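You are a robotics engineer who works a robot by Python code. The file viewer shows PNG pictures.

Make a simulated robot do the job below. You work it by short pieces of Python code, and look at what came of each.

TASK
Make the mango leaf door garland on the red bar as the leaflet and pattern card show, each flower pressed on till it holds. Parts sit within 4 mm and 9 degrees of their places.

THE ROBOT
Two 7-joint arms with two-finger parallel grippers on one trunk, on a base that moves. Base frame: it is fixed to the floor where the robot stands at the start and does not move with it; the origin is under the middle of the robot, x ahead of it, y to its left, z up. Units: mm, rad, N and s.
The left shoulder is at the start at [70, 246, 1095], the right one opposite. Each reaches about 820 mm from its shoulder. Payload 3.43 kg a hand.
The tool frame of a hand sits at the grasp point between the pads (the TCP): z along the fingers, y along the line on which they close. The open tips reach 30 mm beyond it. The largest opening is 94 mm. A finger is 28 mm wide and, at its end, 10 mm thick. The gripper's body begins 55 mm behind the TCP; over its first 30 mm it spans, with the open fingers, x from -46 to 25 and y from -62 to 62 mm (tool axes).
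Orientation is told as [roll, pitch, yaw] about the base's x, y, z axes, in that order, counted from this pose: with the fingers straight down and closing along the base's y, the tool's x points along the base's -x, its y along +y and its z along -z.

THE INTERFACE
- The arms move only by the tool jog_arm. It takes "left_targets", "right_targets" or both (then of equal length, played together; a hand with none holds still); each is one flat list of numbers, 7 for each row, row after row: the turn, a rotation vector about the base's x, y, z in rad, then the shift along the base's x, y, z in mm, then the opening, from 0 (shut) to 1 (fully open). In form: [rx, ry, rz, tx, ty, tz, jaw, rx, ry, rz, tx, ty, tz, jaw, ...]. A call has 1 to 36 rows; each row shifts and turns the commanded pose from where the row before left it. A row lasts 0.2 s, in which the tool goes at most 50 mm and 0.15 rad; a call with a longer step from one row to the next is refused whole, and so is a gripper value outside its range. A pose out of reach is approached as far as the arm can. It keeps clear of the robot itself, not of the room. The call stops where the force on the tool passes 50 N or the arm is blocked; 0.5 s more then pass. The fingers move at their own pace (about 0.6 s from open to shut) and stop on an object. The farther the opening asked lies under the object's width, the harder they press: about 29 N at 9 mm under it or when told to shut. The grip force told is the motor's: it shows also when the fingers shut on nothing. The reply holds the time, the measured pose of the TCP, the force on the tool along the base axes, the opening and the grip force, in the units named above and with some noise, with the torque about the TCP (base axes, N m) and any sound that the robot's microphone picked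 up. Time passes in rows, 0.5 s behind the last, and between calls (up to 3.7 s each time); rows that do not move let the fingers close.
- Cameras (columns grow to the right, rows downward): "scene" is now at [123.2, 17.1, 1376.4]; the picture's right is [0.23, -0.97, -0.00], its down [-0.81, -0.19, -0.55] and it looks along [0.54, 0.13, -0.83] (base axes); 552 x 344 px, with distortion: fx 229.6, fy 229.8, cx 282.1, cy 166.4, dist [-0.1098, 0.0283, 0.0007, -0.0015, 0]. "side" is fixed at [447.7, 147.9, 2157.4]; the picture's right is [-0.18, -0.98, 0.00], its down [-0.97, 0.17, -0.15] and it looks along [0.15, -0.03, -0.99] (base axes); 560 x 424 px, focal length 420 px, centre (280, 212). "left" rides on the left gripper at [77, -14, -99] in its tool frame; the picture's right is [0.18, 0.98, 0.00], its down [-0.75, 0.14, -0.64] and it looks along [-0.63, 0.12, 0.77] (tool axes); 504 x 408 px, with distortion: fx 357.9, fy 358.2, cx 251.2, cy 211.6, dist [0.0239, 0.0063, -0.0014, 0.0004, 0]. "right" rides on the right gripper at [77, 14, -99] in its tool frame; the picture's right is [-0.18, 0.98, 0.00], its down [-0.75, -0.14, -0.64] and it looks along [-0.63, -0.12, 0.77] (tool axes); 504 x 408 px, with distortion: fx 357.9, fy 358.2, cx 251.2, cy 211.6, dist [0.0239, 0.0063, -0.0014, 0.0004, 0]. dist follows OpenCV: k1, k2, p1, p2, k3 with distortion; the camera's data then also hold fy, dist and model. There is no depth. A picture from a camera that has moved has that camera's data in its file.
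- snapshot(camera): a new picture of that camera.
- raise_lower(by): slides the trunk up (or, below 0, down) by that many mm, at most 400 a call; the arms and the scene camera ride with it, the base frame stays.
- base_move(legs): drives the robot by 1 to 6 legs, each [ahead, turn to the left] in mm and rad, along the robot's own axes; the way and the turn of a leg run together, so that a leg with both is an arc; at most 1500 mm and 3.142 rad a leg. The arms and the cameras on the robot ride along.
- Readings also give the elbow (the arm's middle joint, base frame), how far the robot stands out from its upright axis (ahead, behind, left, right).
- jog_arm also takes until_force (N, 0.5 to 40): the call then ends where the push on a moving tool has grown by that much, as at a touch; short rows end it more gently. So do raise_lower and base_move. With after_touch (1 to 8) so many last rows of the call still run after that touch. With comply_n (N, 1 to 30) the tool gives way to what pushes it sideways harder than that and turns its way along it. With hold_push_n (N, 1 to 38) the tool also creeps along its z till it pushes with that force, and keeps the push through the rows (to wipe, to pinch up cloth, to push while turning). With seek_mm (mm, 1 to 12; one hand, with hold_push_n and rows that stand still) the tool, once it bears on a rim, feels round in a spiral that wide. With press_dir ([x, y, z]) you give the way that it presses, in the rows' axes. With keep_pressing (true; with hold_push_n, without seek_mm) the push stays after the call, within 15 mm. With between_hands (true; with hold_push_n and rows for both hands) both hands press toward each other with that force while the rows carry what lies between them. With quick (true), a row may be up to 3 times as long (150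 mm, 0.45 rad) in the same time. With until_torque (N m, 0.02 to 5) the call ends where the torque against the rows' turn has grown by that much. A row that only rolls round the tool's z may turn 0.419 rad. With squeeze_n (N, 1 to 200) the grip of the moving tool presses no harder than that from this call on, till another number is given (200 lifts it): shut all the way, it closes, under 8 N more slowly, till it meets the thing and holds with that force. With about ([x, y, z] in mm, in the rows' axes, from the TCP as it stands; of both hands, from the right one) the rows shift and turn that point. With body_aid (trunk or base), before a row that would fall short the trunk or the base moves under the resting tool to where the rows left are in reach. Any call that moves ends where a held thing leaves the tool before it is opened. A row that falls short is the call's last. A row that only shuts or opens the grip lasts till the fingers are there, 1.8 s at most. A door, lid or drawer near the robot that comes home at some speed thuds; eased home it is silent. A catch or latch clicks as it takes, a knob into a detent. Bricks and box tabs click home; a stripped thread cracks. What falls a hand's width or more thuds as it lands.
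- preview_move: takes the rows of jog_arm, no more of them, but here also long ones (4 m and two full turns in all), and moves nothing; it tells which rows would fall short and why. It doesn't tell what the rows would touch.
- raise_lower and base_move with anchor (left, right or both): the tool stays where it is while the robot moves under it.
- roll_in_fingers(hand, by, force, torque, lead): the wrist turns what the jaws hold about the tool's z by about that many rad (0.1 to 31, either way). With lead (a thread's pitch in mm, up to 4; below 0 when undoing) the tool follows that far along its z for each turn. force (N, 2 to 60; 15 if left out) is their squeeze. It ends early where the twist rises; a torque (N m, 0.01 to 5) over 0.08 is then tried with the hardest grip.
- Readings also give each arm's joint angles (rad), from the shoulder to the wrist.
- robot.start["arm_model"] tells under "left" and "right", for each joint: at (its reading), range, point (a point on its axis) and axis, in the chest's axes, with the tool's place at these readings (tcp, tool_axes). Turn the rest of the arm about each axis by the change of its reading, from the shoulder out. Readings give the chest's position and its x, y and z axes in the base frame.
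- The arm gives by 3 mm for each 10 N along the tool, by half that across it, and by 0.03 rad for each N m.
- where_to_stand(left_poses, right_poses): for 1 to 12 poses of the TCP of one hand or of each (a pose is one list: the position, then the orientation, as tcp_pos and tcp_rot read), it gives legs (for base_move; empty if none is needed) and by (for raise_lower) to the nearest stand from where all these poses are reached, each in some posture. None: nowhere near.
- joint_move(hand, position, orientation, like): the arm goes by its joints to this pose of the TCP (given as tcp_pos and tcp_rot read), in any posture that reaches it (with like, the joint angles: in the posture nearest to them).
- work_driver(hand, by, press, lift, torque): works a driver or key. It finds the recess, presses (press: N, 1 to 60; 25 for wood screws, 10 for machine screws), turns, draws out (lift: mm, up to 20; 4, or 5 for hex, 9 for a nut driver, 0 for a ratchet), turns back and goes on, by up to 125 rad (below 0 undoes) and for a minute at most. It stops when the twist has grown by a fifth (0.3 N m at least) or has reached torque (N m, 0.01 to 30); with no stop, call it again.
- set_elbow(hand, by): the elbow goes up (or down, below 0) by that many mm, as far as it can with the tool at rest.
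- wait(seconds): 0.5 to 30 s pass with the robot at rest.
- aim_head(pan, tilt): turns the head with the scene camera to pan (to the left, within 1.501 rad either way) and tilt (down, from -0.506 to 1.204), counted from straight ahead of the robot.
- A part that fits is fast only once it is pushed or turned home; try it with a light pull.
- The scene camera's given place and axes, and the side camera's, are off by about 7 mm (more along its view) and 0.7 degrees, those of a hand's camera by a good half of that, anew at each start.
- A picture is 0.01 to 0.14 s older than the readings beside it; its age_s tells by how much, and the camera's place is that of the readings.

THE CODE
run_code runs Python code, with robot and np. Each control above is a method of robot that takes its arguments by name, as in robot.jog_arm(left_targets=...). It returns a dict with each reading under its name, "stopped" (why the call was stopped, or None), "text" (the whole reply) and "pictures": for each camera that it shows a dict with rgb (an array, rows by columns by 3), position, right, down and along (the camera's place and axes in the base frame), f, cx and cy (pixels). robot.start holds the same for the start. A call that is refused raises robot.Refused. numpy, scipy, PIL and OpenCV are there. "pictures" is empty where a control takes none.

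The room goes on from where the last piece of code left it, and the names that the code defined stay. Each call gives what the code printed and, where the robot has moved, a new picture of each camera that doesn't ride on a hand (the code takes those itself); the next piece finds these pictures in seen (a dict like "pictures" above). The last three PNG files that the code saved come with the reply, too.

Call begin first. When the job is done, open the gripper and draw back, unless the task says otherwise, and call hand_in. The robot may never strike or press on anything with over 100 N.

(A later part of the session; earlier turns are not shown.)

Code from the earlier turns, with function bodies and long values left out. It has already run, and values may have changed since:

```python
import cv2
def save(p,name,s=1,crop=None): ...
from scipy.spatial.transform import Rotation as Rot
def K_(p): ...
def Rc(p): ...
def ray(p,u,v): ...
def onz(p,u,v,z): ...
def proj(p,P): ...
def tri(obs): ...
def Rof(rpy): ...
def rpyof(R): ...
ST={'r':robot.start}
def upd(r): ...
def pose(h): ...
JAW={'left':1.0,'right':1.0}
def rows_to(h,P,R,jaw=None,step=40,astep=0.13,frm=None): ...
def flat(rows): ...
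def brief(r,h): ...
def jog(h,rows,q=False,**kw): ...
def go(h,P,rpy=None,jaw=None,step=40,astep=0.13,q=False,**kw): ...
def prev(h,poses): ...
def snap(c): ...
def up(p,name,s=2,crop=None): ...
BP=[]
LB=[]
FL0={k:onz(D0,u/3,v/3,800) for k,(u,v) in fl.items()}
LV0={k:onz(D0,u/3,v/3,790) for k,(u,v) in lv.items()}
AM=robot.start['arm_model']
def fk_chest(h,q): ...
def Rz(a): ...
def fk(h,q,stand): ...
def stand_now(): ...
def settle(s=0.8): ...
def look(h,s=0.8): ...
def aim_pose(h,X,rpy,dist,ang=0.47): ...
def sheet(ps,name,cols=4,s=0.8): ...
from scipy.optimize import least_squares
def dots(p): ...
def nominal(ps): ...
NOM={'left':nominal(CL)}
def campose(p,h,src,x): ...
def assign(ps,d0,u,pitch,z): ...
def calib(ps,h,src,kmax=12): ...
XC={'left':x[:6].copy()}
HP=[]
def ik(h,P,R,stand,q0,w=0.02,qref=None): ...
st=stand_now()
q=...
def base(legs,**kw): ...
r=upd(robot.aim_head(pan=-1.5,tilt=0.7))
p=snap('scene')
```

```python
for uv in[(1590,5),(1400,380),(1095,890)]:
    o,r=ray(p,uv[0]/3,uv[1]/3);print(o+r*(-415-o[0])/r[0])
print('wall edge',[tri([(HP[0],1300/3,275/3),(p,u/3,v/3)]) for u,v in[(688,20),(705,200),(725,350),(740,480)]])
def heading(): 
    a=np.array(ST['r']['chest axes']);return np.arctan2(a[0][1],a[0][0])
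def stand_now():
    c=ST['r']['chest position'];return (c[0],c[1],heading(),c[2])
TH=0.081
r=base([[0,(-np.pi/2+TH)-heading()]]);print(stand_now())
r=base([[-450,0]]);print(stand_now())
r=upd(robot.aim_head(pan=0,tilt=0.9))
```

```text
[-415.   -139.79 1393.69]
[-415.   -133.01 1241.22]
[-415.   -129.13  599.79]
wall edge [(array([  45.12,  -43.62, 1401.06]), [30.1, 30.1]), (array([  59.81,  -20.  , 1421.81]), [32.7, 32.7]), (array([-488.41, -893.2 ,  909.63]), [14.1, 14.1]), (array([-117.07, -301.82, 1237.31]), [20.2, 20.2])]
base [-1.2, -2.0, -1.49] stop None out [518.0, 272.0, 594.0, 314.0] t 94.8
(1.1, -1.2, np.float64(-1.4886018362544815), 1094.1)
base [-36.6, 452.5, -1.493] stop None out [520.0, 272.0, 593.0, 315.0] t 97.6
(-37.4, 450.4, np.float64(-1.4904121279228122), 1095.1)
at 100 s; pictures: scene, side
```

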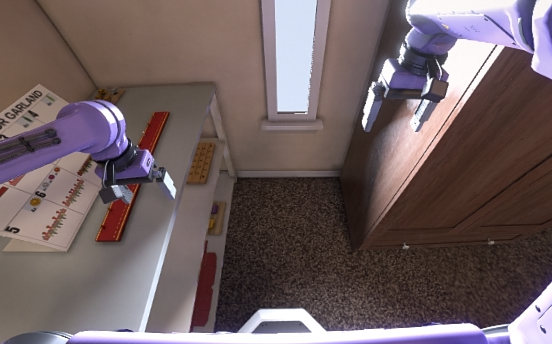

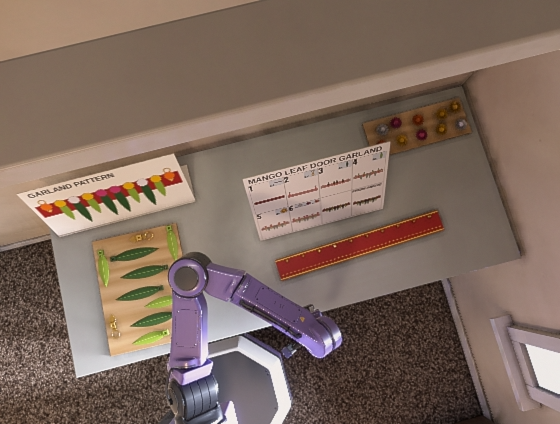

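```python
p=seen['scene'];Rt=Rz(TH)
def T(P): return Rt.T@np.array(P,float)   # table-aligned coordinates
def W(P): return Rt@np.array(P,float)
for n,uv,z in[('ward front',(353,250),0),('ward back',(339,178),0),('wall floor',(240,178),0),('leg',(236,181),0),('shelf',(214,330),100),('table',(140,330),780),('table end',(214,83),780)]: print(n,T(onz(p,*uv,z)))
print('robot',T(stand_now()[:2]+(0,)))
r=base([[-250,0]]);st=stand_now();print(st)
for q in([2.0,0,0,1.75,0,-0.3,0],[1.3,0,0,1.7,0,0,0],[0.6,0.0,0,1.6,0,0,0],[0.55,0.0,0,1.5,0,0,0]):
    P,R,pts,_=fk('right',q,(0,0,0,1095));print(P,rpyof(R),pts[3],pts[5])
```

```text
ward front [-432.77 -123.1     0.  ]
ward back [-425.68 -660.88    0.  ]
wall floor [ 309.68 -662.79    0.  ]
leg [ 336.25 -635.79    0.  ]
shelf [321.35 293.57 100.  ]
table [320.2 315.5 780. ]
table end [ 328.31 -671.28  780.  ]
robot [  1.29 453.38   0.  ]
base [-56.4, 699.3, -1.485] stop None out [517.0, 272.0, 593.0, 315.0] t 101.8
(-57.0, 698.8, np.float64(-1.4864924013019927), 1095.0)
[ 455.43 -249.89  681.97] [-0.02  0.01  0.15] [ 345.42 -246.22 1188.68] [ 457.1  -246.23  871.93]
[ 164.14 -246.21  494.43] [ 0.   0.4 -0. ] [ 340.91 -246.22  989.18] [ 238.13 -246.23  669.43]
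[-216.31 -246.2   530.97] [ 0.  1. -0.] [ 208.95 -246.22  839.5 ] [ -56.43 -246.22  633.63]
[-213.31 -246.2   503.47] [ 0.    0.95 -0.  ] [ 196.   -246.22  832.87] [ -58.76 -246.22  613.99]
at 102 s; pictures: scene, side
```

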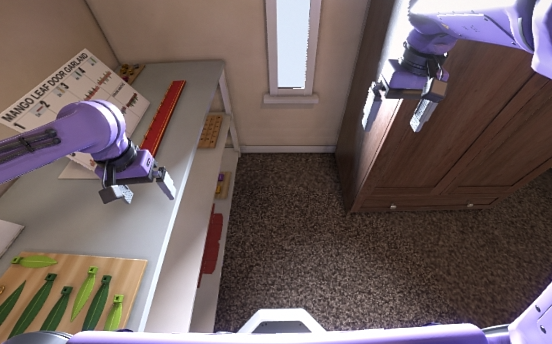

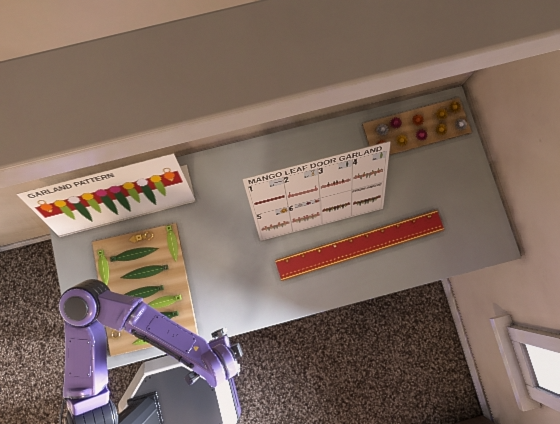

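```python
def jmove(h,q):
    P,R,_,_=fk(h,q,stand_now())
    r=upd(robot.joint_move(hand=h,position=[float(v) for v in P],orientation=[float(v) for v in rpyof(R)],like=[float(v) for v in q]));brief(r,h);print(r[h+'_joint angles'],r[h+'_elbow'],r['stands out']);return r
for q in([2.1,0.05,0,1.75,0.3,-0.45,0],[1.3,0.05,0,1.7,0.1,-0.3,0],[0.5,0.03,0,1.45,0,-0.2,0]):
    r=jmove('right',q)
    if r['stopped']: break
```

```text
right t 103.9 pos [-256.6  208.8  721.6] rot [0.094, 0.04, -1.582] F [-0.3, 0.0, -0.6] w 93.8 gf 0.0 stop None
[2.1, 0.049, 0.0, 1.752, 0.305, -0.45, -0.009] [-289.7, 340.5, 1218.6] [528.0, 272.0, 594.0, 310.0]
right t 105.9 pos [-301.2  556.   519.1] rot [0.026, 0.658, -1.482] F [0.8, -0.3, -0.5] w 93.8 gf 0.0 stop None
[1.292, 0.035, -0.007, 1.693, 0.148, -0.298, -0.037] [-281.2, 338.2, 990.9] [454.0, 272.0, 594.0, 318.0]
right t 107.9 pos [-335.   917.7  527.8] rot [0.133, 1.114, -1.33] F [-0.1, 0.6, 0.2] w 93.8 gf 0.0 stop None
[0.511, 0.023, -0.007, 1.471, 0.038, -0.185, -0.038] [-292.3, 490.5, 829.3] [454.0, 277.0, 593.0, 321.0]
at 108 s; pictures: scene, side
```

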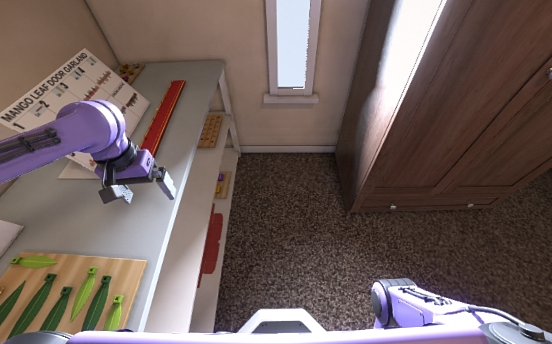

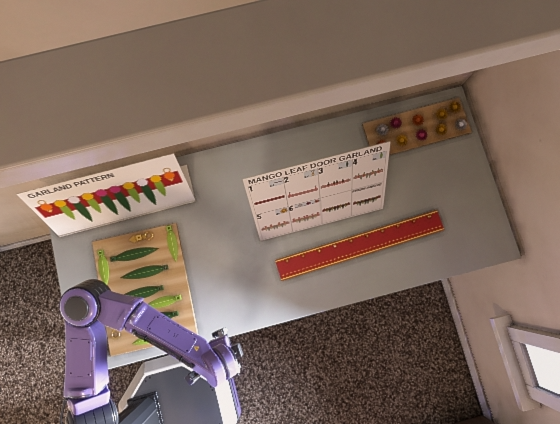

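```python
for k,v in LV0.items(): print(k,T(v))
for k,v in FL0.items(): print(k,T(v))
def cam(p,h='left'): 
    q=campose(p,h,'avg',XC[h]);return q
P=LV0['Ha']
prev('left',[([500,450,930],[0,0,-1.49]),([P[0],P[1],900],[0,0,-1.49]),([P[0],P[1],815],[0,0,-1.49])])
go('left',[500,450,930],[0,0,-1.49],jaw=0.6)
r=go('left',[P[0],P[1],900],[0,0,-1.49]);print(r['left_joint angles'],r['left_elbow'])
A1=look('left');up(A1,'a.png',3,(0,110,504,408))
```

```text
Ha [700.22 523.76 790.  ]
Hb [453.33 658.26 790.  ]
La [706.56 423.19 790.  ]
Lb [684.36 655.24 790.  ]
Lc [479.7  441.57 790.  ]
Ld [384.08 503.94 790.  ]
Da [655.09 620.29 790.  ]
Db [585.08 459.88 790.  ]
Dc [524.33 487.42 790.  ]
Dd [432.89 459.65 790.  ]
Wfar [ 848.49 -349.28  800.  ]
Mfar [ 859.55 -399.82  800.  ]
Ofar [ 851.84 -475.47  800.  ]
Y1 [ 850.01 -561.58  800.  ]
Y2 [ 863.42 -613.73  800.  ]
Onear [ 794.81 -328.27  800.  ]
Y3 [ 796.85 -402.69  800.  ]
Mnear [ 797.82 -472.39  800.  ]
Y4 [ 799.9  -542.75  800.  ]
Wnear [ 798.35 -613.37  800.  ]
7 rows: every row is in reach
left t 110.0 pos [498.3 450.3 929.6] rot [-0.005, -0.002, -1.489] F [-0.2, -0.2, 0.0] w 55.9 gf 0.1 stop None
left t 111.7 pos [656.5 579.6 899.2] rot [0.003, 0.002, -1.488] F [0.6, 1.0, 0.5] w 55.9 gf 0.1 stop None
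[2.166, 2.276, 1.396, 1.66, -1.023, -2.407, 0.272] [420.2, 803.3, 997.6]
at 112 s; pictures: scene, side, a.png
```

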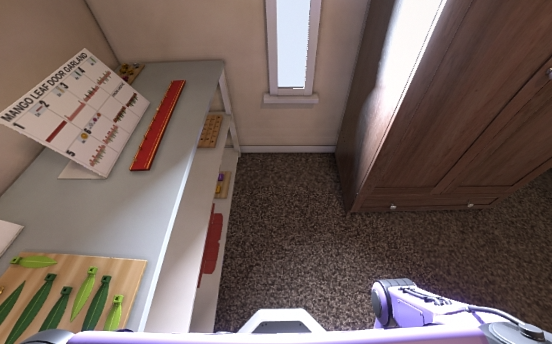

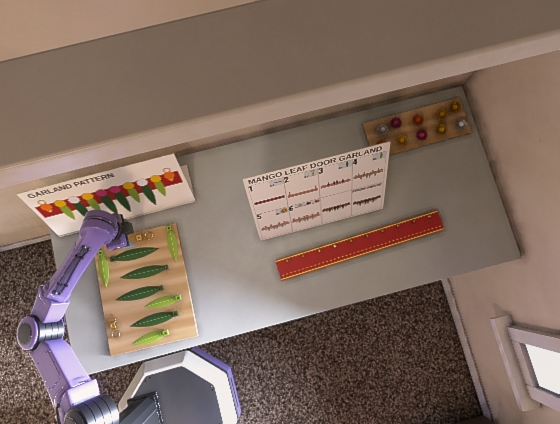

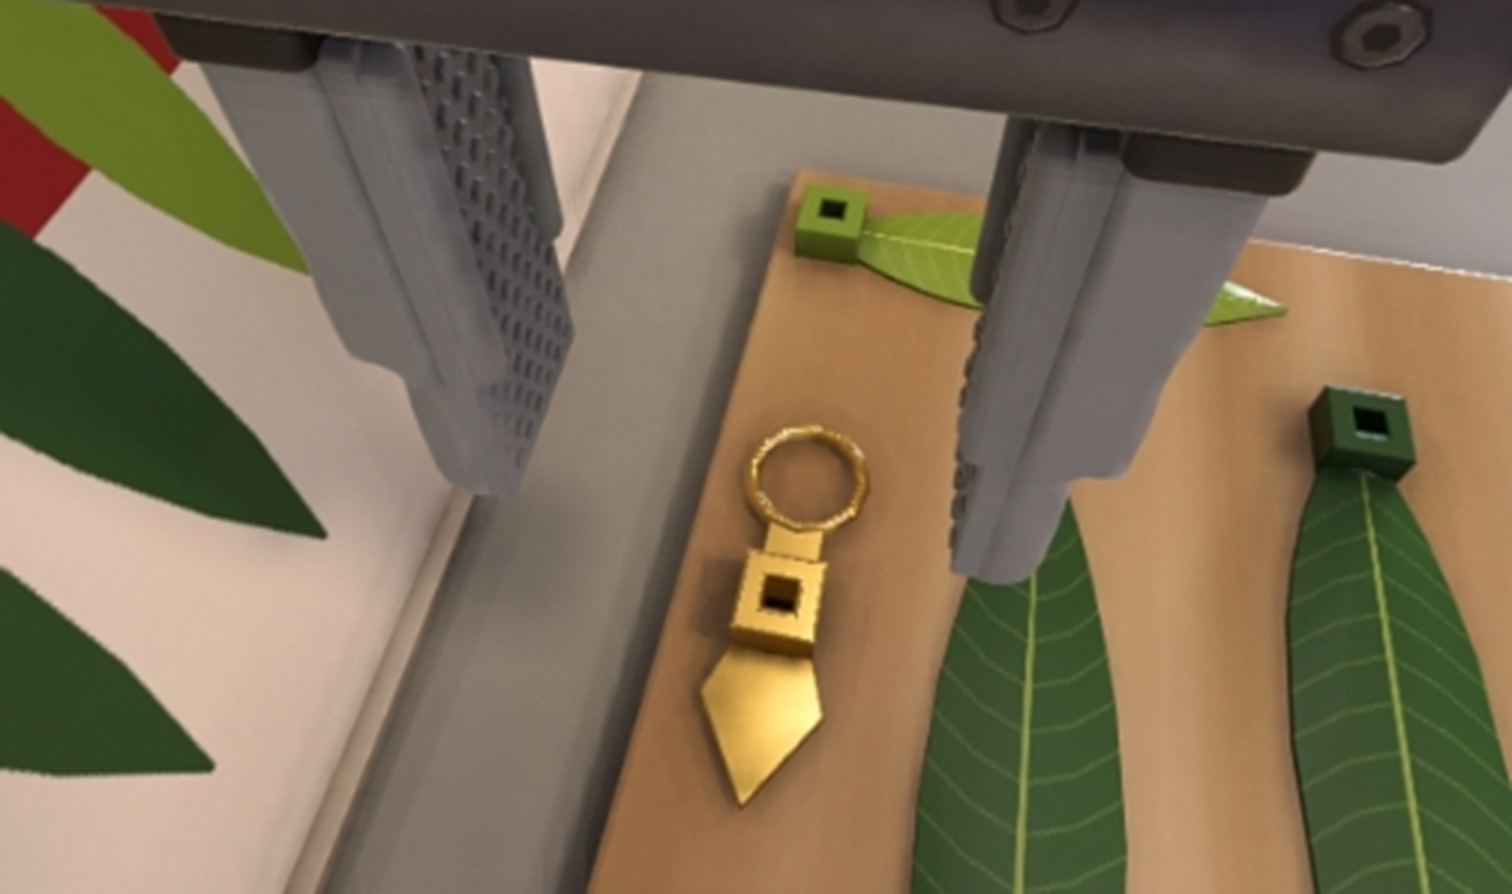

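```python
def family(h,P,R,st,n=40,seed=0):
    rng=np.random.default_rng(seed);lo,hi=np.array(AM[h]['range']).T;out=[]
    for i in range(n):
        q0=rng.uniform(lo+.05,hi-.05);q,e,a=ik(h,np.array(P,float),R,st,q0,w=0.002)
        if e<1 and a<0.01: out.append((q,fk(h,q,st)[2][3],np.min(np.minimum(q-lo,hi-q))))
    out.sort(key=lambda o:-o[1][2]);return out
P,R=pose('left')
for q,e,m in family('left',P,R,stand_now(),60): print(q,T(e),round(m,2))
```

```text
[ 2.95  0.66 -1.27  1.66  0.25 -0.93 -1.09] [ 445.64  582.29 1300.44] 0.02
[ 2.95  0.66 -1.27  1.66  0.25 -0.93 -1.09] [ 445.64  582.29 1300.44] 0.02
[ 2.95  0.66 -1.27  1.66  0.25 -0.93 -1.09] [ 445.64  582.29 1300.44] 0.02
[ 2.95  0.66 -1.27  1.66  0.25 -0.93 -1.09] [ 445.64  582.29 1300.44] 0.02
[-0.16  2.47  1.87  1.66  2.84  0.93  1.6 ] [ 447.64  590.64 1300.28] 0.02
[ 2.91  0.65 -1.27  1.66  0.31 -0.93 -1.13] [ 443.56  573.51 1300.18] 0.06
[ 2.74  0.61 -1.29  1.66  0.56 -0.96 -1.29] [ 435.08  537.94 1295.04] 0.23
[-0.45  2.55  1.85  1.66  0.65 -0.97 -1.34] [ 432.26  526.22 1291.85] 0.02
[ 2.55  0.56 -1.31  1.66 -2.84  1.03  1.15] [ 425.48  497.94 1280.78] 0.02
[ 2.55  0.56 -1.31  1.66 -2.84  1.03  1.15] [ 425.47  497.92 1280.77] 0.02
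[ 2.42  0.54 -1.33  1.66 -2.7   1.1   1.03] [ 419.24  472.35 1266.05] 0.16
[ 2.4   0.53 -1.34  1.66  1.07 -1.11 -1.53] [ 418.37  468.95 1263.73] 0.56
[ 0.53  2.32  1.82  1.66 -0.56 -1.18 -0.45] [ 476.52  715.37 1250.74] 0.24
[0.7  2.3  1.79 1.66 1.76 1.29 2.08] [ 481.47  737.27 1228.42] 0.27
[ 2.17  0.49 -1.39  1.66 -2.47  1.29  0.82] [ 408.43  428.74 1226.06] 0.39
[ 2.    0.46 -1.43  1.66 -2.36  1.44  0.7 ] [ 402.76  406.5  1192.59] 0.51
[ 1.07  2.25  1.7   1.66 -0.83 -1.52 -0.17] [ 488.54  770.04 1175.29] 0.31
[ 1.88  0.45 -1.47  1.66  1.77 -1.56 -1.6 ] [ 399.64  394.8  1166.58] 0.85
[ 1.21  2.24  1.66  1.66 -0.89 -1.63 -0.11] [ 490.23  778.39 1152.06] 0.32
[ 1.24  2.24  1.65  1.66 -0.89 -1.65 -0.1 ] [ 490.5   779.78 1147.11] 0.32
[ 1.25  2.24  1.65  1.66 -0.9  -1.65 -0.09] [ 490.56  780.09 1145.95] 0.32
[ 1.39  2.24  1.61  1.66 -0.93 -1.75 -0.04] [ 491.38  784.73 1123.49] 0.33
[ 1.61  0.44 -1.55  1.66  2.13 -1.84 -1.51] [ 395.79  381.82 1102.33] 0.74
[1.55 2.23 1.56 1.66 0.98 1.87 1.97] [ 491.64  787.01 1097.48] 0.33
[ 1.45  0.44 -1.59  1.66 -2.14  2.02  0.38] [ 395.73  383.37 1065.37] 0.72
[-1.13  0.88 -1.71  1.66  0.5   2.25  1.72] [ 488.04  775.65 1022.48] 0.02
[-1.13  0.88 -1.71  1.66  0.5   2.25  1.72] [ 488.04  775.64 1022.48] 0.02
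[-1.13  0.88 -1.71  1.66 -1.03 -2.25  0.2 ] [ 488.02  775.67 1022.45] 0.02
[ 1.26  0.44 -1.65  1.66 -2.11  2.24  0.28] [ 397.68  393.9  1021.23] 0.62
[2.03 2.26 1.42 1.66 0.47 2.27 1.71] [ 487.73  774.53 1019.32] 0.31
[2.05 2.26 1.42 1.66 0.45 2.29 1.69] [ 487.39  773.27 1015.92] 0.31
[-1.09  0.88 -1.72  1.66  0.44  2.29  1.69] [ 487.34  773.04 1015.29] 0.06
[-1.03  0.87 -1.74  1.66 -1.03 -2.34  0.24] [ 486.39  769.58 1006.75] 0.12
[ 1.15  0.45 -1.68  1.66  2.84 -2.39 -1.13] [399.85 404.41 996.61] 0.02
[ 1.15  0.45 -1.68  1.66  2.84 -2.39 -1.13] [399.85 404.41 996.61] 0.02
[ 1.09  0.46 -1.7   1.66 -2.12  2.48  0.16] [401.4  411.57 983.61] 0.38
[ 2.4   2.3   1.34  1.66 -0.08  2.66  1.32] [479.82 744.02 963.23] 0.2
[ 0.9   0.48 -1.75  1.66 -2.84 -2.82 -0.68] [407.32 438.47 947.83] 0.02
[-0.63  0.82 -1.82  1.66 -0.33  2.84  1.12] [476.47 730.66 947.42] 0.02
[ 2.51  2.32  1.32  1.66 -0.33  2.84  1.12] [476.45 730.64 947.42] 0.02
[ 2.51  2.32  1.32  1.66 -0.33  2.84  1.12] [476.45 730.64 947.42] 0.02
[ 2.51  2.32  1.32  1.66 -0.92 -2.84  0.53] [476.44 730.64 947.4 ] 0.02
[ 2.51  2.32  1.32  1.66 -0.92 -2.84  0.53] [476.44 730.64 947.4 ] 0.02
at 112 s; pictures: none, as the robot has not moved
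```

```python
def jq(h='left'): return np.array(ST['r'][h+'_joint angles'])
def info(h='left'): print('   q',jq(h),'elbow T',T(ST['r'][h+'_elbow']),'tcp T',T(ST['r'][h+'_tcp_pos']))
go('left',W([560,420,960]),[0,0,-1.49]);info()
go('left',W([330,260,980]),[0,0,-1.49]);info()
r=upd(robot.set_elbow(hand='left',by=300));print(r['text']);info()
```

```text
left t 113.9 pos [523.7 464.2 959.1] rot [0.004, 0.0, -1.491] F [0.8, 0.0, 0.5] w 55.9 gf 0.2 stop None
   q [ 1.88  2.08  1.54  2.04 -0.73 -2.35  0.82] elbow T [ 517.32  738.16 1058.4 ] tcp T [559.54 420.3  959.1 ]
left t 116.1 pos [304.9 285.2 981.7] rot [-0.005, 0.001, -1.491] F [-1.1, -0.4, 0.5] w 55.9 gf 0.0 stop None
   q [ 1.81  1.31  1.54  2.   -0.69 -2.13  1.44] elbow T [ 516.89  531.42 1117.1 ] tcp T [326.98 259.6  981.7 ]
time: 118.8
left_tcp_pos: [305.9, 284.9, 981.5]
left_tcp_rot: [-0.006, -0.001, -1.49]
left_force: [0.7, -0.3, -1.2]
left_moment: [-0.07, 0.04, 0.01]
left_grip_width: 55.9
left_grip_force: 0.0
left_joint angles: [2.916, 0.319, -0.08, 2.004, -0.077, -1.063, 0.356]
left_elbow: [297.1, 566.7, 1351.9]
left hand out of reach, approached as far as the arm can: row 1
right_tcp_pos: [-334.8, 918.0, 527.5]
right_tcp_rot: [0.133, 1.115, -1.331]
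right_force: [-0.5, -0.3, 0.0]
right_moment: [0.02, 0.03, 0.05]
right_grip_width: 93.8
right_grip_force: 0.0
right_joint angles: [0.51, 0.021, -0.007, 1.47, 0.04, -0.187, -0.037]
right_elbow: [-294.0, 493.9, 827.7]
trunk travel left (down, up): [-675.0, 165.0]
robot x, y, heading: [-56.4, 699.3, -1.485]
stands out: [495.0, 277.0, 400.0, 321.0]
chest position: [-57.5, 699.2, 1094.4]
chest axes: [[0.0842, -0.9964, 0.0], [0.9964, 0.0842, -0.0005], [0.0005, 0.0, 1.0]]
head pan, tilt: [-0.002, 0.901]
   q [ 2.92  0.32 -0.08  2.   -0.08 -1.06  0.36] elbow T [ 341.98  540.8  1351.9 ] tcp T [327.95 259.22 981.5 ]
at 119 s; pictures: scene, side
```

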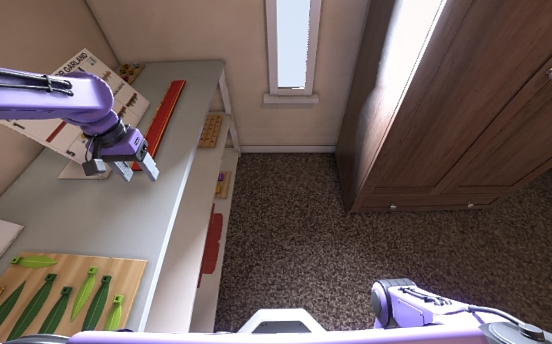

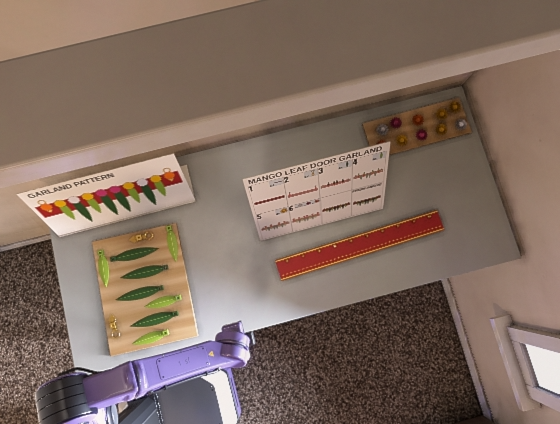

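```python
LO,HI=np.array(AM['left']['range']).T
def ikA(P,R,st=None,j1=2.5,q0=None,j7=None):
    st=st or stand_now();P=np.array(P,float);R=Rof(R) if np.ndim(R)==1 else R;best=None
    for s7 in ([-2.5,-1,0.5,2.3] if j7 is None else [j7]):
        qq=np.array([j1,0.35,-0.9,1.8,0.9,-1.1,s7]) if q0 is None else np.array(q0)
        def res(q):
            p,Rr,_,_=fk('left',q,st);return np.r_[(p-P)/3,Rot.from_matrix(Rr@R.T).as_rotvec()*100,0.3*(q[0]-j1)]
        s=least_squares(res,np.clip(qq,LO+.06,HI-.06),bounds=(LO+.05,HI-.05))
        c=s.cost+(5 if s.x[5]>0 else 0)+(5 if s.x[1]>1.5 else 0)
        if best is None or c<best[0]-1e-3: best=(c,s.x,np.linalg.norm(s.fun[:3])*3)
    return best[1],best[2]
def pathchk(q0,q1,st=None):
    st=st or stand_now();Ps=np.array([T(fk('left',q0+(q1-q0)*t,st)[0]) for t in np.linspace(0,1,11)]);return Ps
def stT(x,y,z=1095,dth=0): 
    w=W([x,y,0]);return (w[0],w[1],-np.pi/2+TH+dth,z)
for nm,P,yaw,by in[('Ha',[700,524,815],-1.49,800),('Hb',[453,658,815],-3.06,1000),('Hb',[453,658,815],-3.06,800),('La',[706,423,815],.08,700),('Da',[655,620,815],1.65,900),('Ld',[384,504,815],-1.49,900),('peg1',[510,70,830],.11,400),('peg10',[526,-415,830],.11,-80)]:
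    for j1 in(2.2,2.6):
        st=stT(1,by);q,e=ikA(W(P),[0,0,yaw],st,j1);print(nm,q,round(e,1),T(fk('left',q,st)[2][3]))
```

```text
Ha [ 2.2   0.62 -1.    1.46  0.99 -0.98 -1.32] 0.0 [ 436.21  542.12 1212.05]
Ha [ 2.6   0.84 -0.9   1.46  0.23 -0.84 -0.93] 0.0 [ 478.13  623.4  1236.64]
Hb [ 2.2  -0.16 -0.78  2.14  1.47 -0.85 -2.93] 0.0 [ 222.74  683.8  1248.19]
Hb [ 2.6   0.37 -0.54  2.14  0.11 -0.41 -2.12] 0.0 [ 365.94  771.97 1308.69]
Hb [ 1.73 -0.08 -1.14  2.46  2.17 -1.42  2.74] 23.0 [ 252.48  441.09 1128.95]
Hb [ 1.89  0.   -1.1   2.46  2.02 -1.23  2.64] 23.0 [ 274.89  451.21 1173.58]
La [ 2.2   0.64 -0.99  1.43  0.97 -0.99  0.27] 0.0 [ 440.71  445.22 1209.61]
La [ 2.6   0.86 -0.89  1.43  0.22 -0.86  0.65] 0.0 [ 481.52  525.59 1232.65]
Da [ 2.2   0.48 -1.    1.65  1.1  -0.92  1.73] 0.0 [ 402.74  622.19 1226.68]
Da [ 2.6   0.72 -0.9   1.65  0.28 -0.72  2.16] 0.0 [ 455.08  709.72 1259.53]
Ld [ 2.21 -0.35 -0.64  2.1   1.46 -0.87 -1.07] 0.0 [ 164.35  593.41 1242.75]
Ld [ 2.6   0.53 -0.22  2.1  -0.59 -0.55  0.34] 0.0 [ 398.41  677.94 1291.85]
peg1 [ 2.2  -0.01 -0.89  2.05  1.38 -0.9   0.22] 0.0 [ 266.38   84.81 1250.57]
peg1 [ 2.6   0.38 -0.69  2.05  0.33 -0.53  0.79] 0.0 [ 372.58  175.65 1307.59]
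peg10 [ 2.2   0.04 -0.9   1.99  1.32 -0.9   0.25] 0.0 [ 282.12 -393.93 1249.82]
peg10 [ 2.6   0.43 -0.7   1.99  0.27 -0.56  0.83] 0.0 [ 384.53 -301.14 1302.45]
at 119 s; pictures: none, as the robot has not moved
```

```python
def baseT():
    s=stand_now();t=T([s[0],s[1],0]);return t[0],t[1],s[2]-(-np.pi/2+TH)
def drive(y,x=0,tol=10):
    x0,y0,dh=baseT();d=y0-y   # ahead is -y in T
    if abs(d)<15: return
    xp=x0+d*np.tan(dh);legs=[]
    if abs(xp-x)>tol:
        want=float(np.clip(np.arctan((x-x0)/d),-0.04,0.04));legs.append([0,want-dh])
    legs.append([float(d),0]);r=upd(robot.base_move(legs=legs));settle(0.6)
    print('drive ->',np.round(baseT(),3).tolist(),'stop',r['stopped']);return r
def jgo(P,rpy,j1=2.3,j7=None,zmin=880,q=None):
    if q is None:
        q,e=ikA(P,rpy,j1=j1,j7=j7);assert e<1,('ik',e,q)
    Ps=pathchk(jq(),q);assert Ps[:,2].min()>zmin,Ps
    R=Rof(rpy) if np.ndim(rpy)==1 else rpy
    r=upd(robot.joint_move(hand='left',position=[float(v) for v in P],orientation=[float(v) for v in rpyof(R)],like=[float(v) for v in q]));brief(r,'left');info();return r
drive(800)
q,e=ikA(W([680,524,930]),[0,0,-1.49],j1=2.3);print(q,pathchk(jq(),q))
jgo(W([680,524,930]),[0,0,-1.49]);go('left',W([700,524,900]),[0,0,-1.49]);info()
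A2=look('left');up(A2,'a.png',3,(0,110,504,408))
```

```text
drive -> [-0.961, 797.693, 0.005] stop None
[ 2.3   0.36 -1.24  1.59  1.15 -1.26 -1.27] [[327.95 358.11 982.21]
 [358.97 368.61 959.76]
 [390.55 380.92 939.96]
 [423.15 394.86 923.11]
 [457.05 410.33 909.61]
 [492.4  427.28 899.92]
 [529.11 445.6  894.65]
 [566.86 465.02 894.43]
 [605.11 485.09 899.91]
 [643.13 505.07 911.65]
 [680.   524.   930.  ]]
left t 123.1 pos [636.2 578.5 930. ] rot [0.001, -0.004, -1.493] F [0.5, -0.3, 0.2] w 55.9 gf 0.1 stop None
   q [ 2.37  0.38 -1.21  1.59  1.04 -1.22 -1.25] elbow T [ 379.52  541.07 1270.5 ] tcp T [680.92 525.13 930.  ]
left t 124.4 pos [654.8 576.9 899.8] rot [-0.004, 0.008, -1.486] F [-0.5, 0.4, 0.8] w 55.9 gf 0.0 stop None
   q [ 2.29  0.47 -1.17  1.49  1.07 -1.2  -1.24] elbow T [ 402.29  534.8  1241.7 ] tcp T [699.33 522.03 899.8 ]
at 125 s; pictures: scene, side, a.png
```

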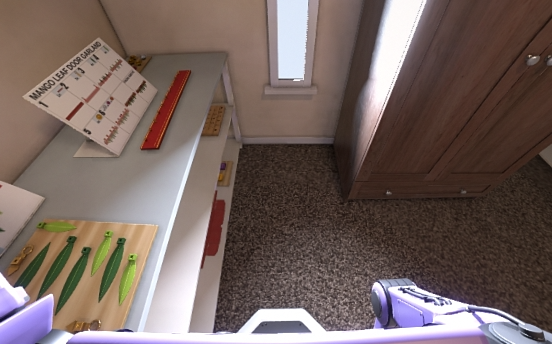

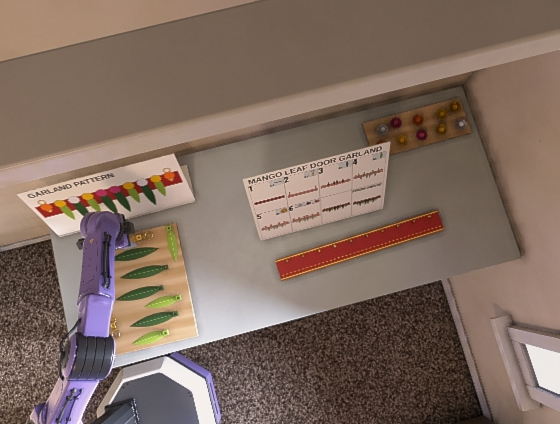

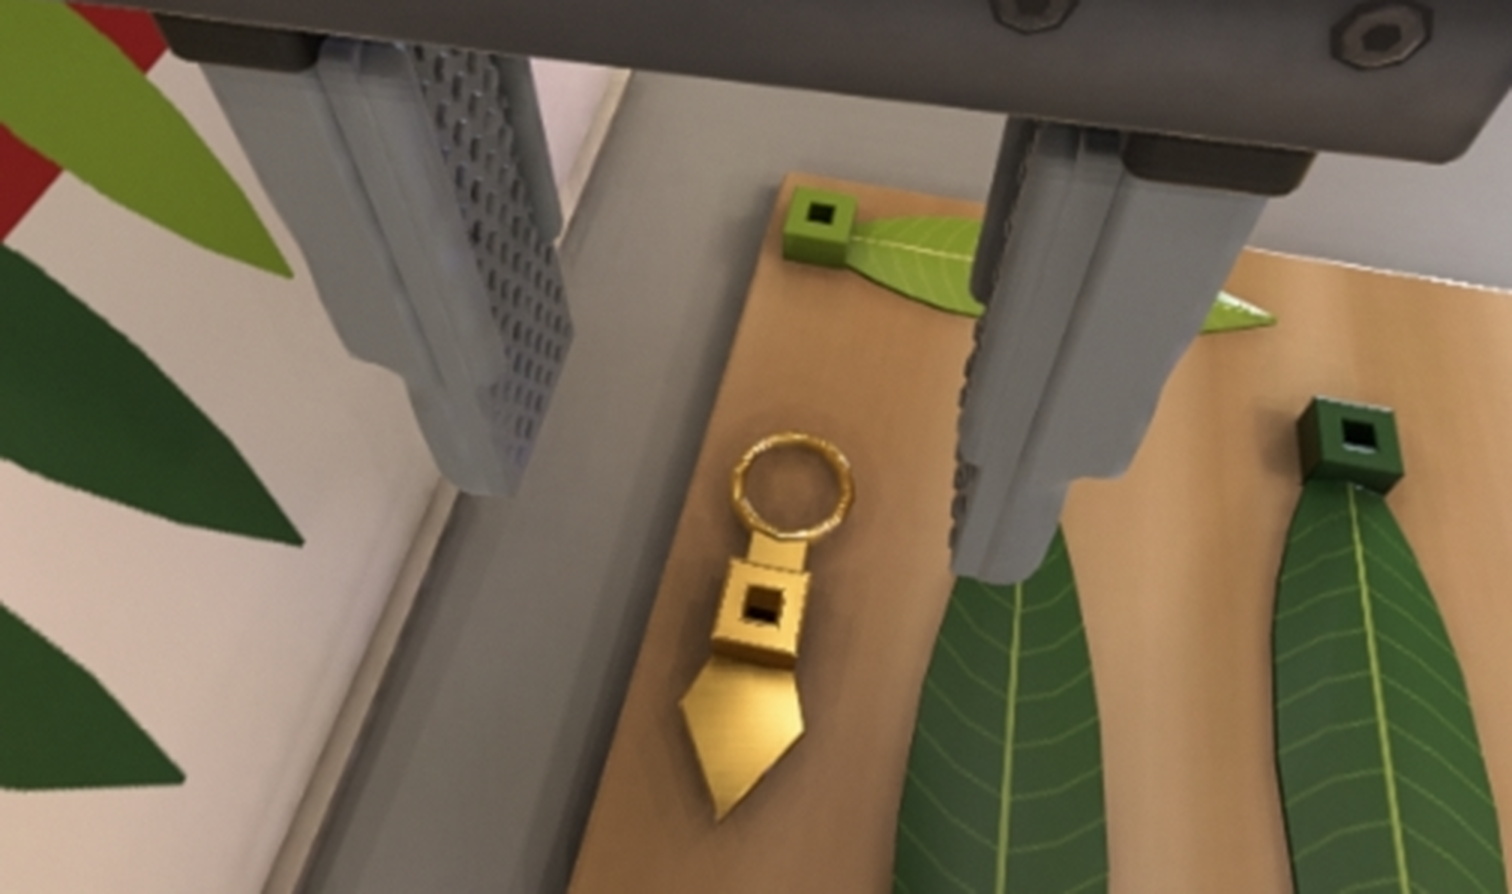

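```python
def raw(x,y,s=3,c=(0,110)): return 503-(x/s-0.5+c[0]),407-(y/s-0.5+c[1])
print('Ha',tri([(cam(A2),*raw(762,604)),(cam(A1),*raw(780,594)),(cam(LB[0]),*raw(913,201)),(cam(LB[1]),*raw(869,528))]))
print('La',tri([(cam(A2),*raw(821,213)),(cam(A1),*raw(832,208)),(cam(LB[1]),*raw(1253,580))]))
print('Da',tri([(cam(LB[0]),*raw(595,265)),(cam(LB[1]),*raw(476,632))]))
print('board corner',tri([(cam(A2),*raw(785,173)),(cam(LB[1]),*raw(1329,572))]))
print('peg1 top',tri([(cam(BP[0]),*raw(648,678)),(cam(BP[1]),*raw(650,497)),(cam(BP[2]),*raw(250,436))]))
def ortho(q,C,yaw,half=(40,40),res=0.1,interp=cv2.INTER_CUBIC):
    # picture up = direction yaw, picture left = yaw+90deg; centre C
    f=np.array([np.cos(yaw),np.sin(yaw),0]);l=np.array([-np.sin(yaw),np.cos(yaw),0])
    a=np.arange(half[0],-half[0]-1e-6,-res);b=np.arange(half[1],-half[1]-1e-6,-res)
    G=np.array(C,float)+a[:,None,None]*f+b[None,:,None]*l
    uv=pj(q,G).astype(np.float32)
    return cv2.remap(np.ascontiguousarray(q['rgb']),uv[...,0],uv[...,1],interp)
def pj(q,G):
    Q=(np.asarray(G,float)-q['position'])@Rc(q).T;x=Q[...,0]/Q[...,2];y=Q[...,1]/Q[...,2];k1,k2,p1,p2,k3=q['dist'];r2=x*x+y*y;s=1+k1*r2+k2*r2*r2
    return np.stack([q['f']*(x*s+2*p1*x*y+p2*(r2+2*x*x))+q['cx'],q['fy']*(y*s+p1*(r2+2*y*y)+2*p2*x*y)+q['cy']],-1)
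def grid(im,half,res=0.1,st=5):
    im=im.copy();H,Wd=im.shape[:2]
    for a in np.arange(-200,201,st):
        for b in np.arange(-200,201,st):
            if abs(a)<=half[0] and abs(b)<=half[1]:
                cv2.circle(im,(int(round((half[1]-b)/res)),int(round((half[0]-a)/res))),3 if a==b==0 else 1,(0,255,255),-1)
    return im
C,_=tri([(cam(A2),*raw(762,604)),(cam(A1),*raw(780,594)),(cam(LB[0]),*raw(913,201)),(cam(LB[1]),*raw(869,528))])
save(np.hstack([grid(ortho(cam(p),C,-1.49,(45,25)),(45,25)) for p in(A2,LB[0],LB[1])]),'a.png')
```

```text
Ha (array([654.05, 572.07, 800.73]), [0.5, 0.4, 0.5, 0.6])
La (array([665.62, 472.6 , 801.87]), [0.8, 0.5, 0.3])
Da (array([600.99, 664.  , 800.46]), [0.3, 0.3])
board corner (array([680.65, 447.84, 787.68]), [1.0, 1.0])
peg1 top (array([492.12, 113.98, 812.03]), [0.9, 0.8, 0.1])
at 125 s; pictures: a.png
```

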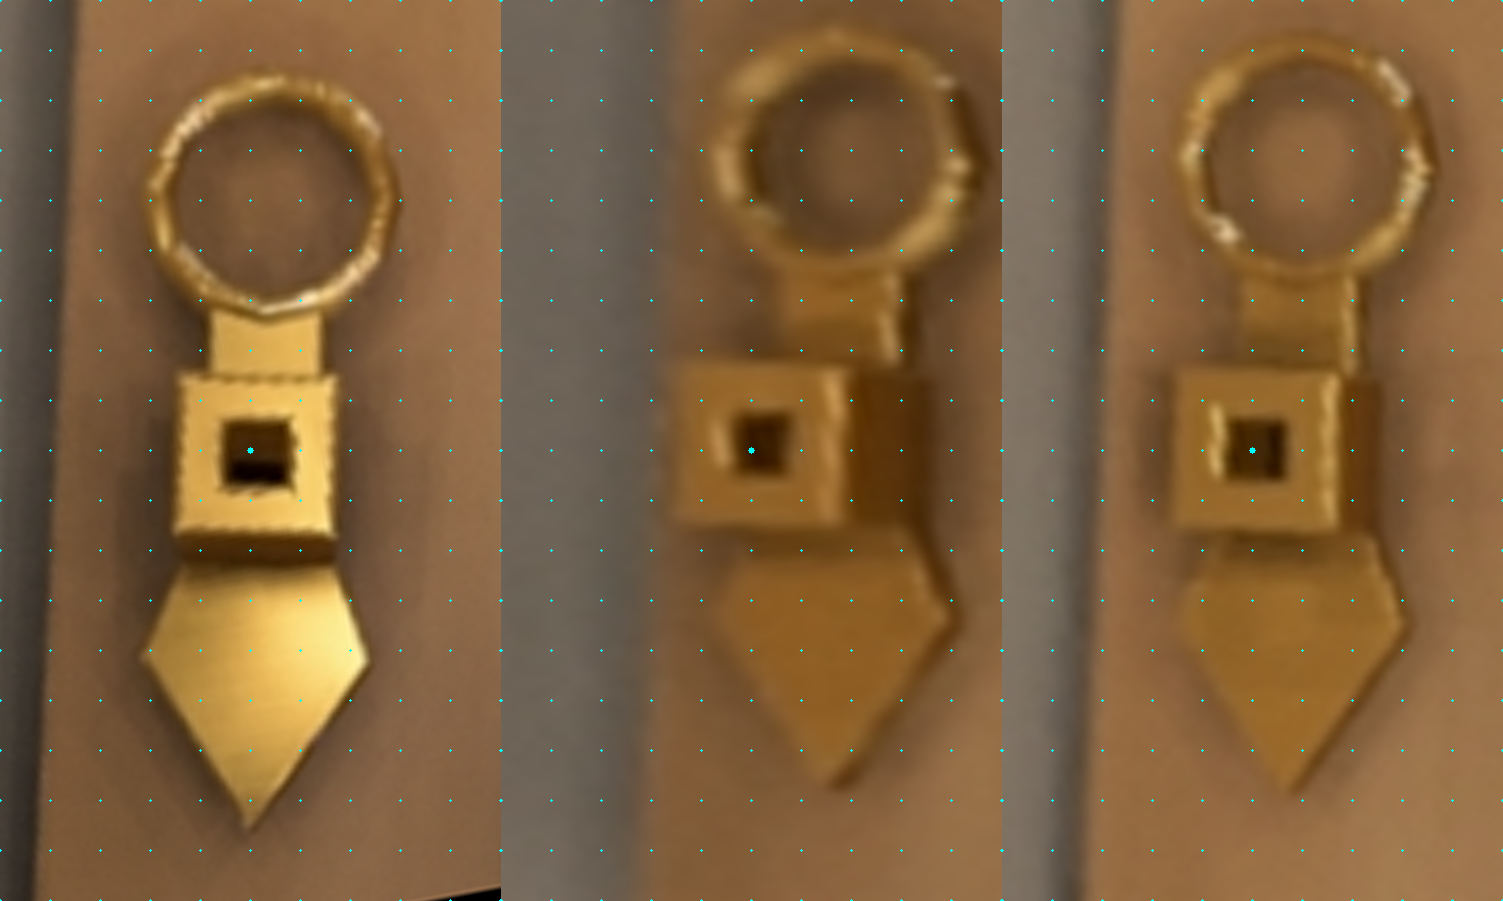

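```python
def toolcam(p,h='left'):
    t0,Rn=NOM[h];x=XC[h];q=dict(p);q['position']=t0+x[:3];q['right'],q['down'],q['along']=(Rot.from_rotvec(x[3:6]).as_matrix()@Rn).T;return q
tc=toolcam(A2)
for nm,uv in[('L near 56',(515,496)),('L far 56',(574,327)),('R near 56',(952,571)),('L near 94',(381,473)),('L far 94',(452,316)),('R near 94',(1108,598)),('R far 94',(1101,415))]:
    print(nm,onz(tc,*raw(*uv),30))
go('left',[C[0],C[1],860],[0,0,-1.51],jaw=0.32);A3=look('left');info()
up(A3,'a.png',3,(0,110,504,408));save(grid(ortho(cam(A3),C,-1.51,(45,35)),(45,35)),'b.png')
```

```text
L near 56 [12.74 29.83 30.  ]
L far 56 [-15.55  30.08  30.  ]
R near 56 [ 12.86 -28.26  30.  ]
L near 94 [12.62 48.73 30.  ]
L far 94 [-14.27  48.82  30.  ]
R near 94 [ 12.84 -47.64  30.  ]
R far 94 [-14.09 -47.53  30.  ]
left t 126.1 pos [653.5 573.  861.5] rot [0.004, -0.001, -1.51] F [0.2, 0.2, 0.4] w 30.1 gf 0.0 stop None
   q [ 2.24  0.52 -1.09  1.49  1.06 -1.1  -1.31] elbow T [ 411.52  536.06 1230.2 ] tcp T [698.52 519.48 861.7 ]
at 127 s; pictures: scene, side, a.png, b.png
```

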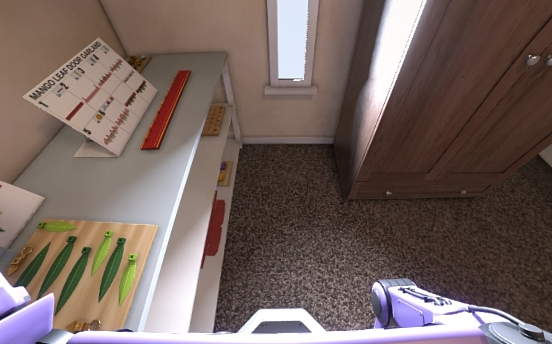

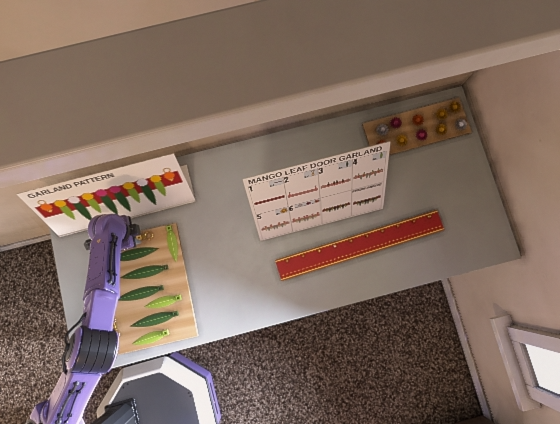

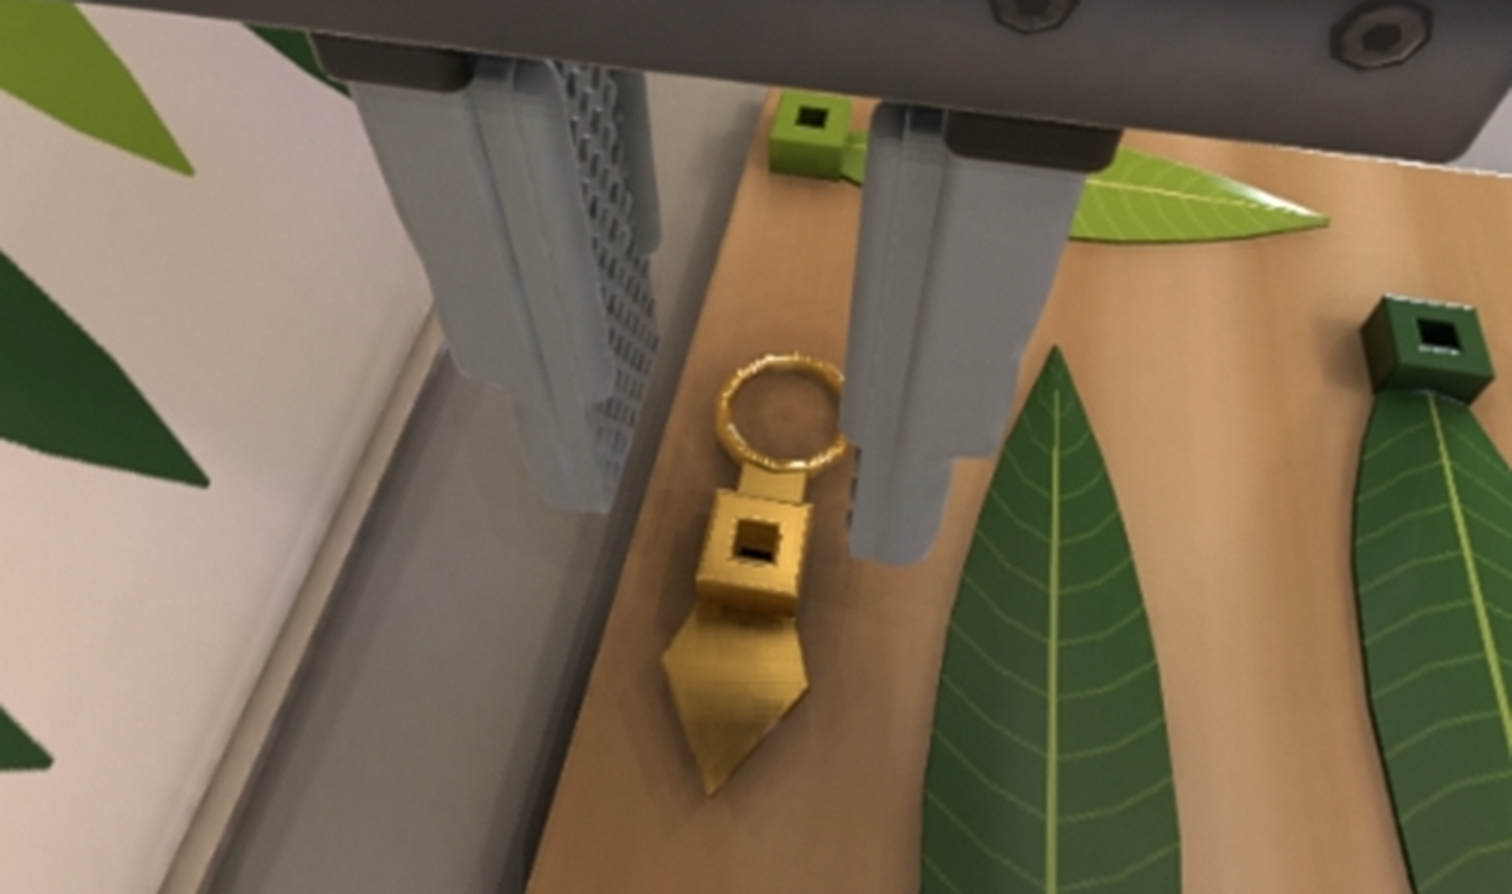

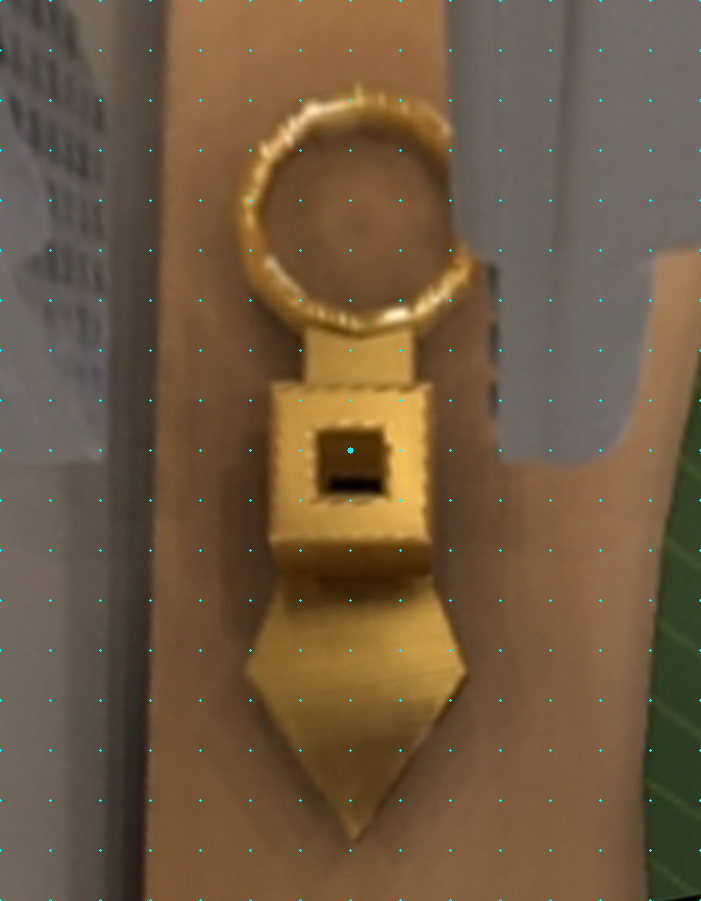

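```python
def rel(h,d,rv=(0,0,0),jaw=None,step=10,astep=0.1,q=False,**kw):
    d=np.array(d,float);rv=np.array(rv,float);n=int(max(1,np.ceil(np.linalg.norm(d)/step),np.ceil(np.linalg.norm(rv)/astep)))
    return jog(h,[list(rv/n)+list(d/n)+[JAW[h] if jaw is None else jaw] for i in range(n)],q=q,**kw)
def tcp_avg(p,h='left'):
    t0,Rn=NOM[h];R=Rc(p).T@Rn.T;P=p['position']-R@t0
    return (P+p['tcp'][0])/2,Rot.from_matrix([R,p['tcp'][1]]).mean().as_matrix()
P,R=tcp_avg(A3);f=np.array([np.cos(-1.51),np.sin(-1.51),0])
tgt=C+f*(-1.2+2.5);d=tgt-(P+R@[-0.7,0.65,30]);print(d)
rel('left',[d[0],d[1],-25])
r=rel('left',[0,0,-22],step=1.5,until_force=3);settle();brief(ST['r'],'left')
A4=snap('left');up(A4,'a.png',4,(130,150,380,408));print(tcp_avg(A4)[0])
```

```text
[ -0.76  -2.88 -30.75]
left t 128.7 pos [653.3 569.3 836.6] rot [0.004, -0.001, -1.51] F [0.4, 0.7, -0.5] w 30.1 gf 0.2 stop None
left t 132.0 pos [653.2 569.5 819.8] rot [0.004, -0.001, -1.51] F [-0.5, 0.4, 0.3] w 30.1 gf 0.1 stop stopped in row 14 (left hand): the force on the tool changed by as much as was asked; the commanded pose now lies on the row's line, as far along as the tool got
left t 132.8 pos [652.9 570.3 818.5] rot [0.004, -0.001, -1.509] F [0.1, -0.1, 0.0] w 30.1 gf 0.0 stop None
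[652.3 571.3 819.5]
at 133 s; pictures: scene, side, a.png
```

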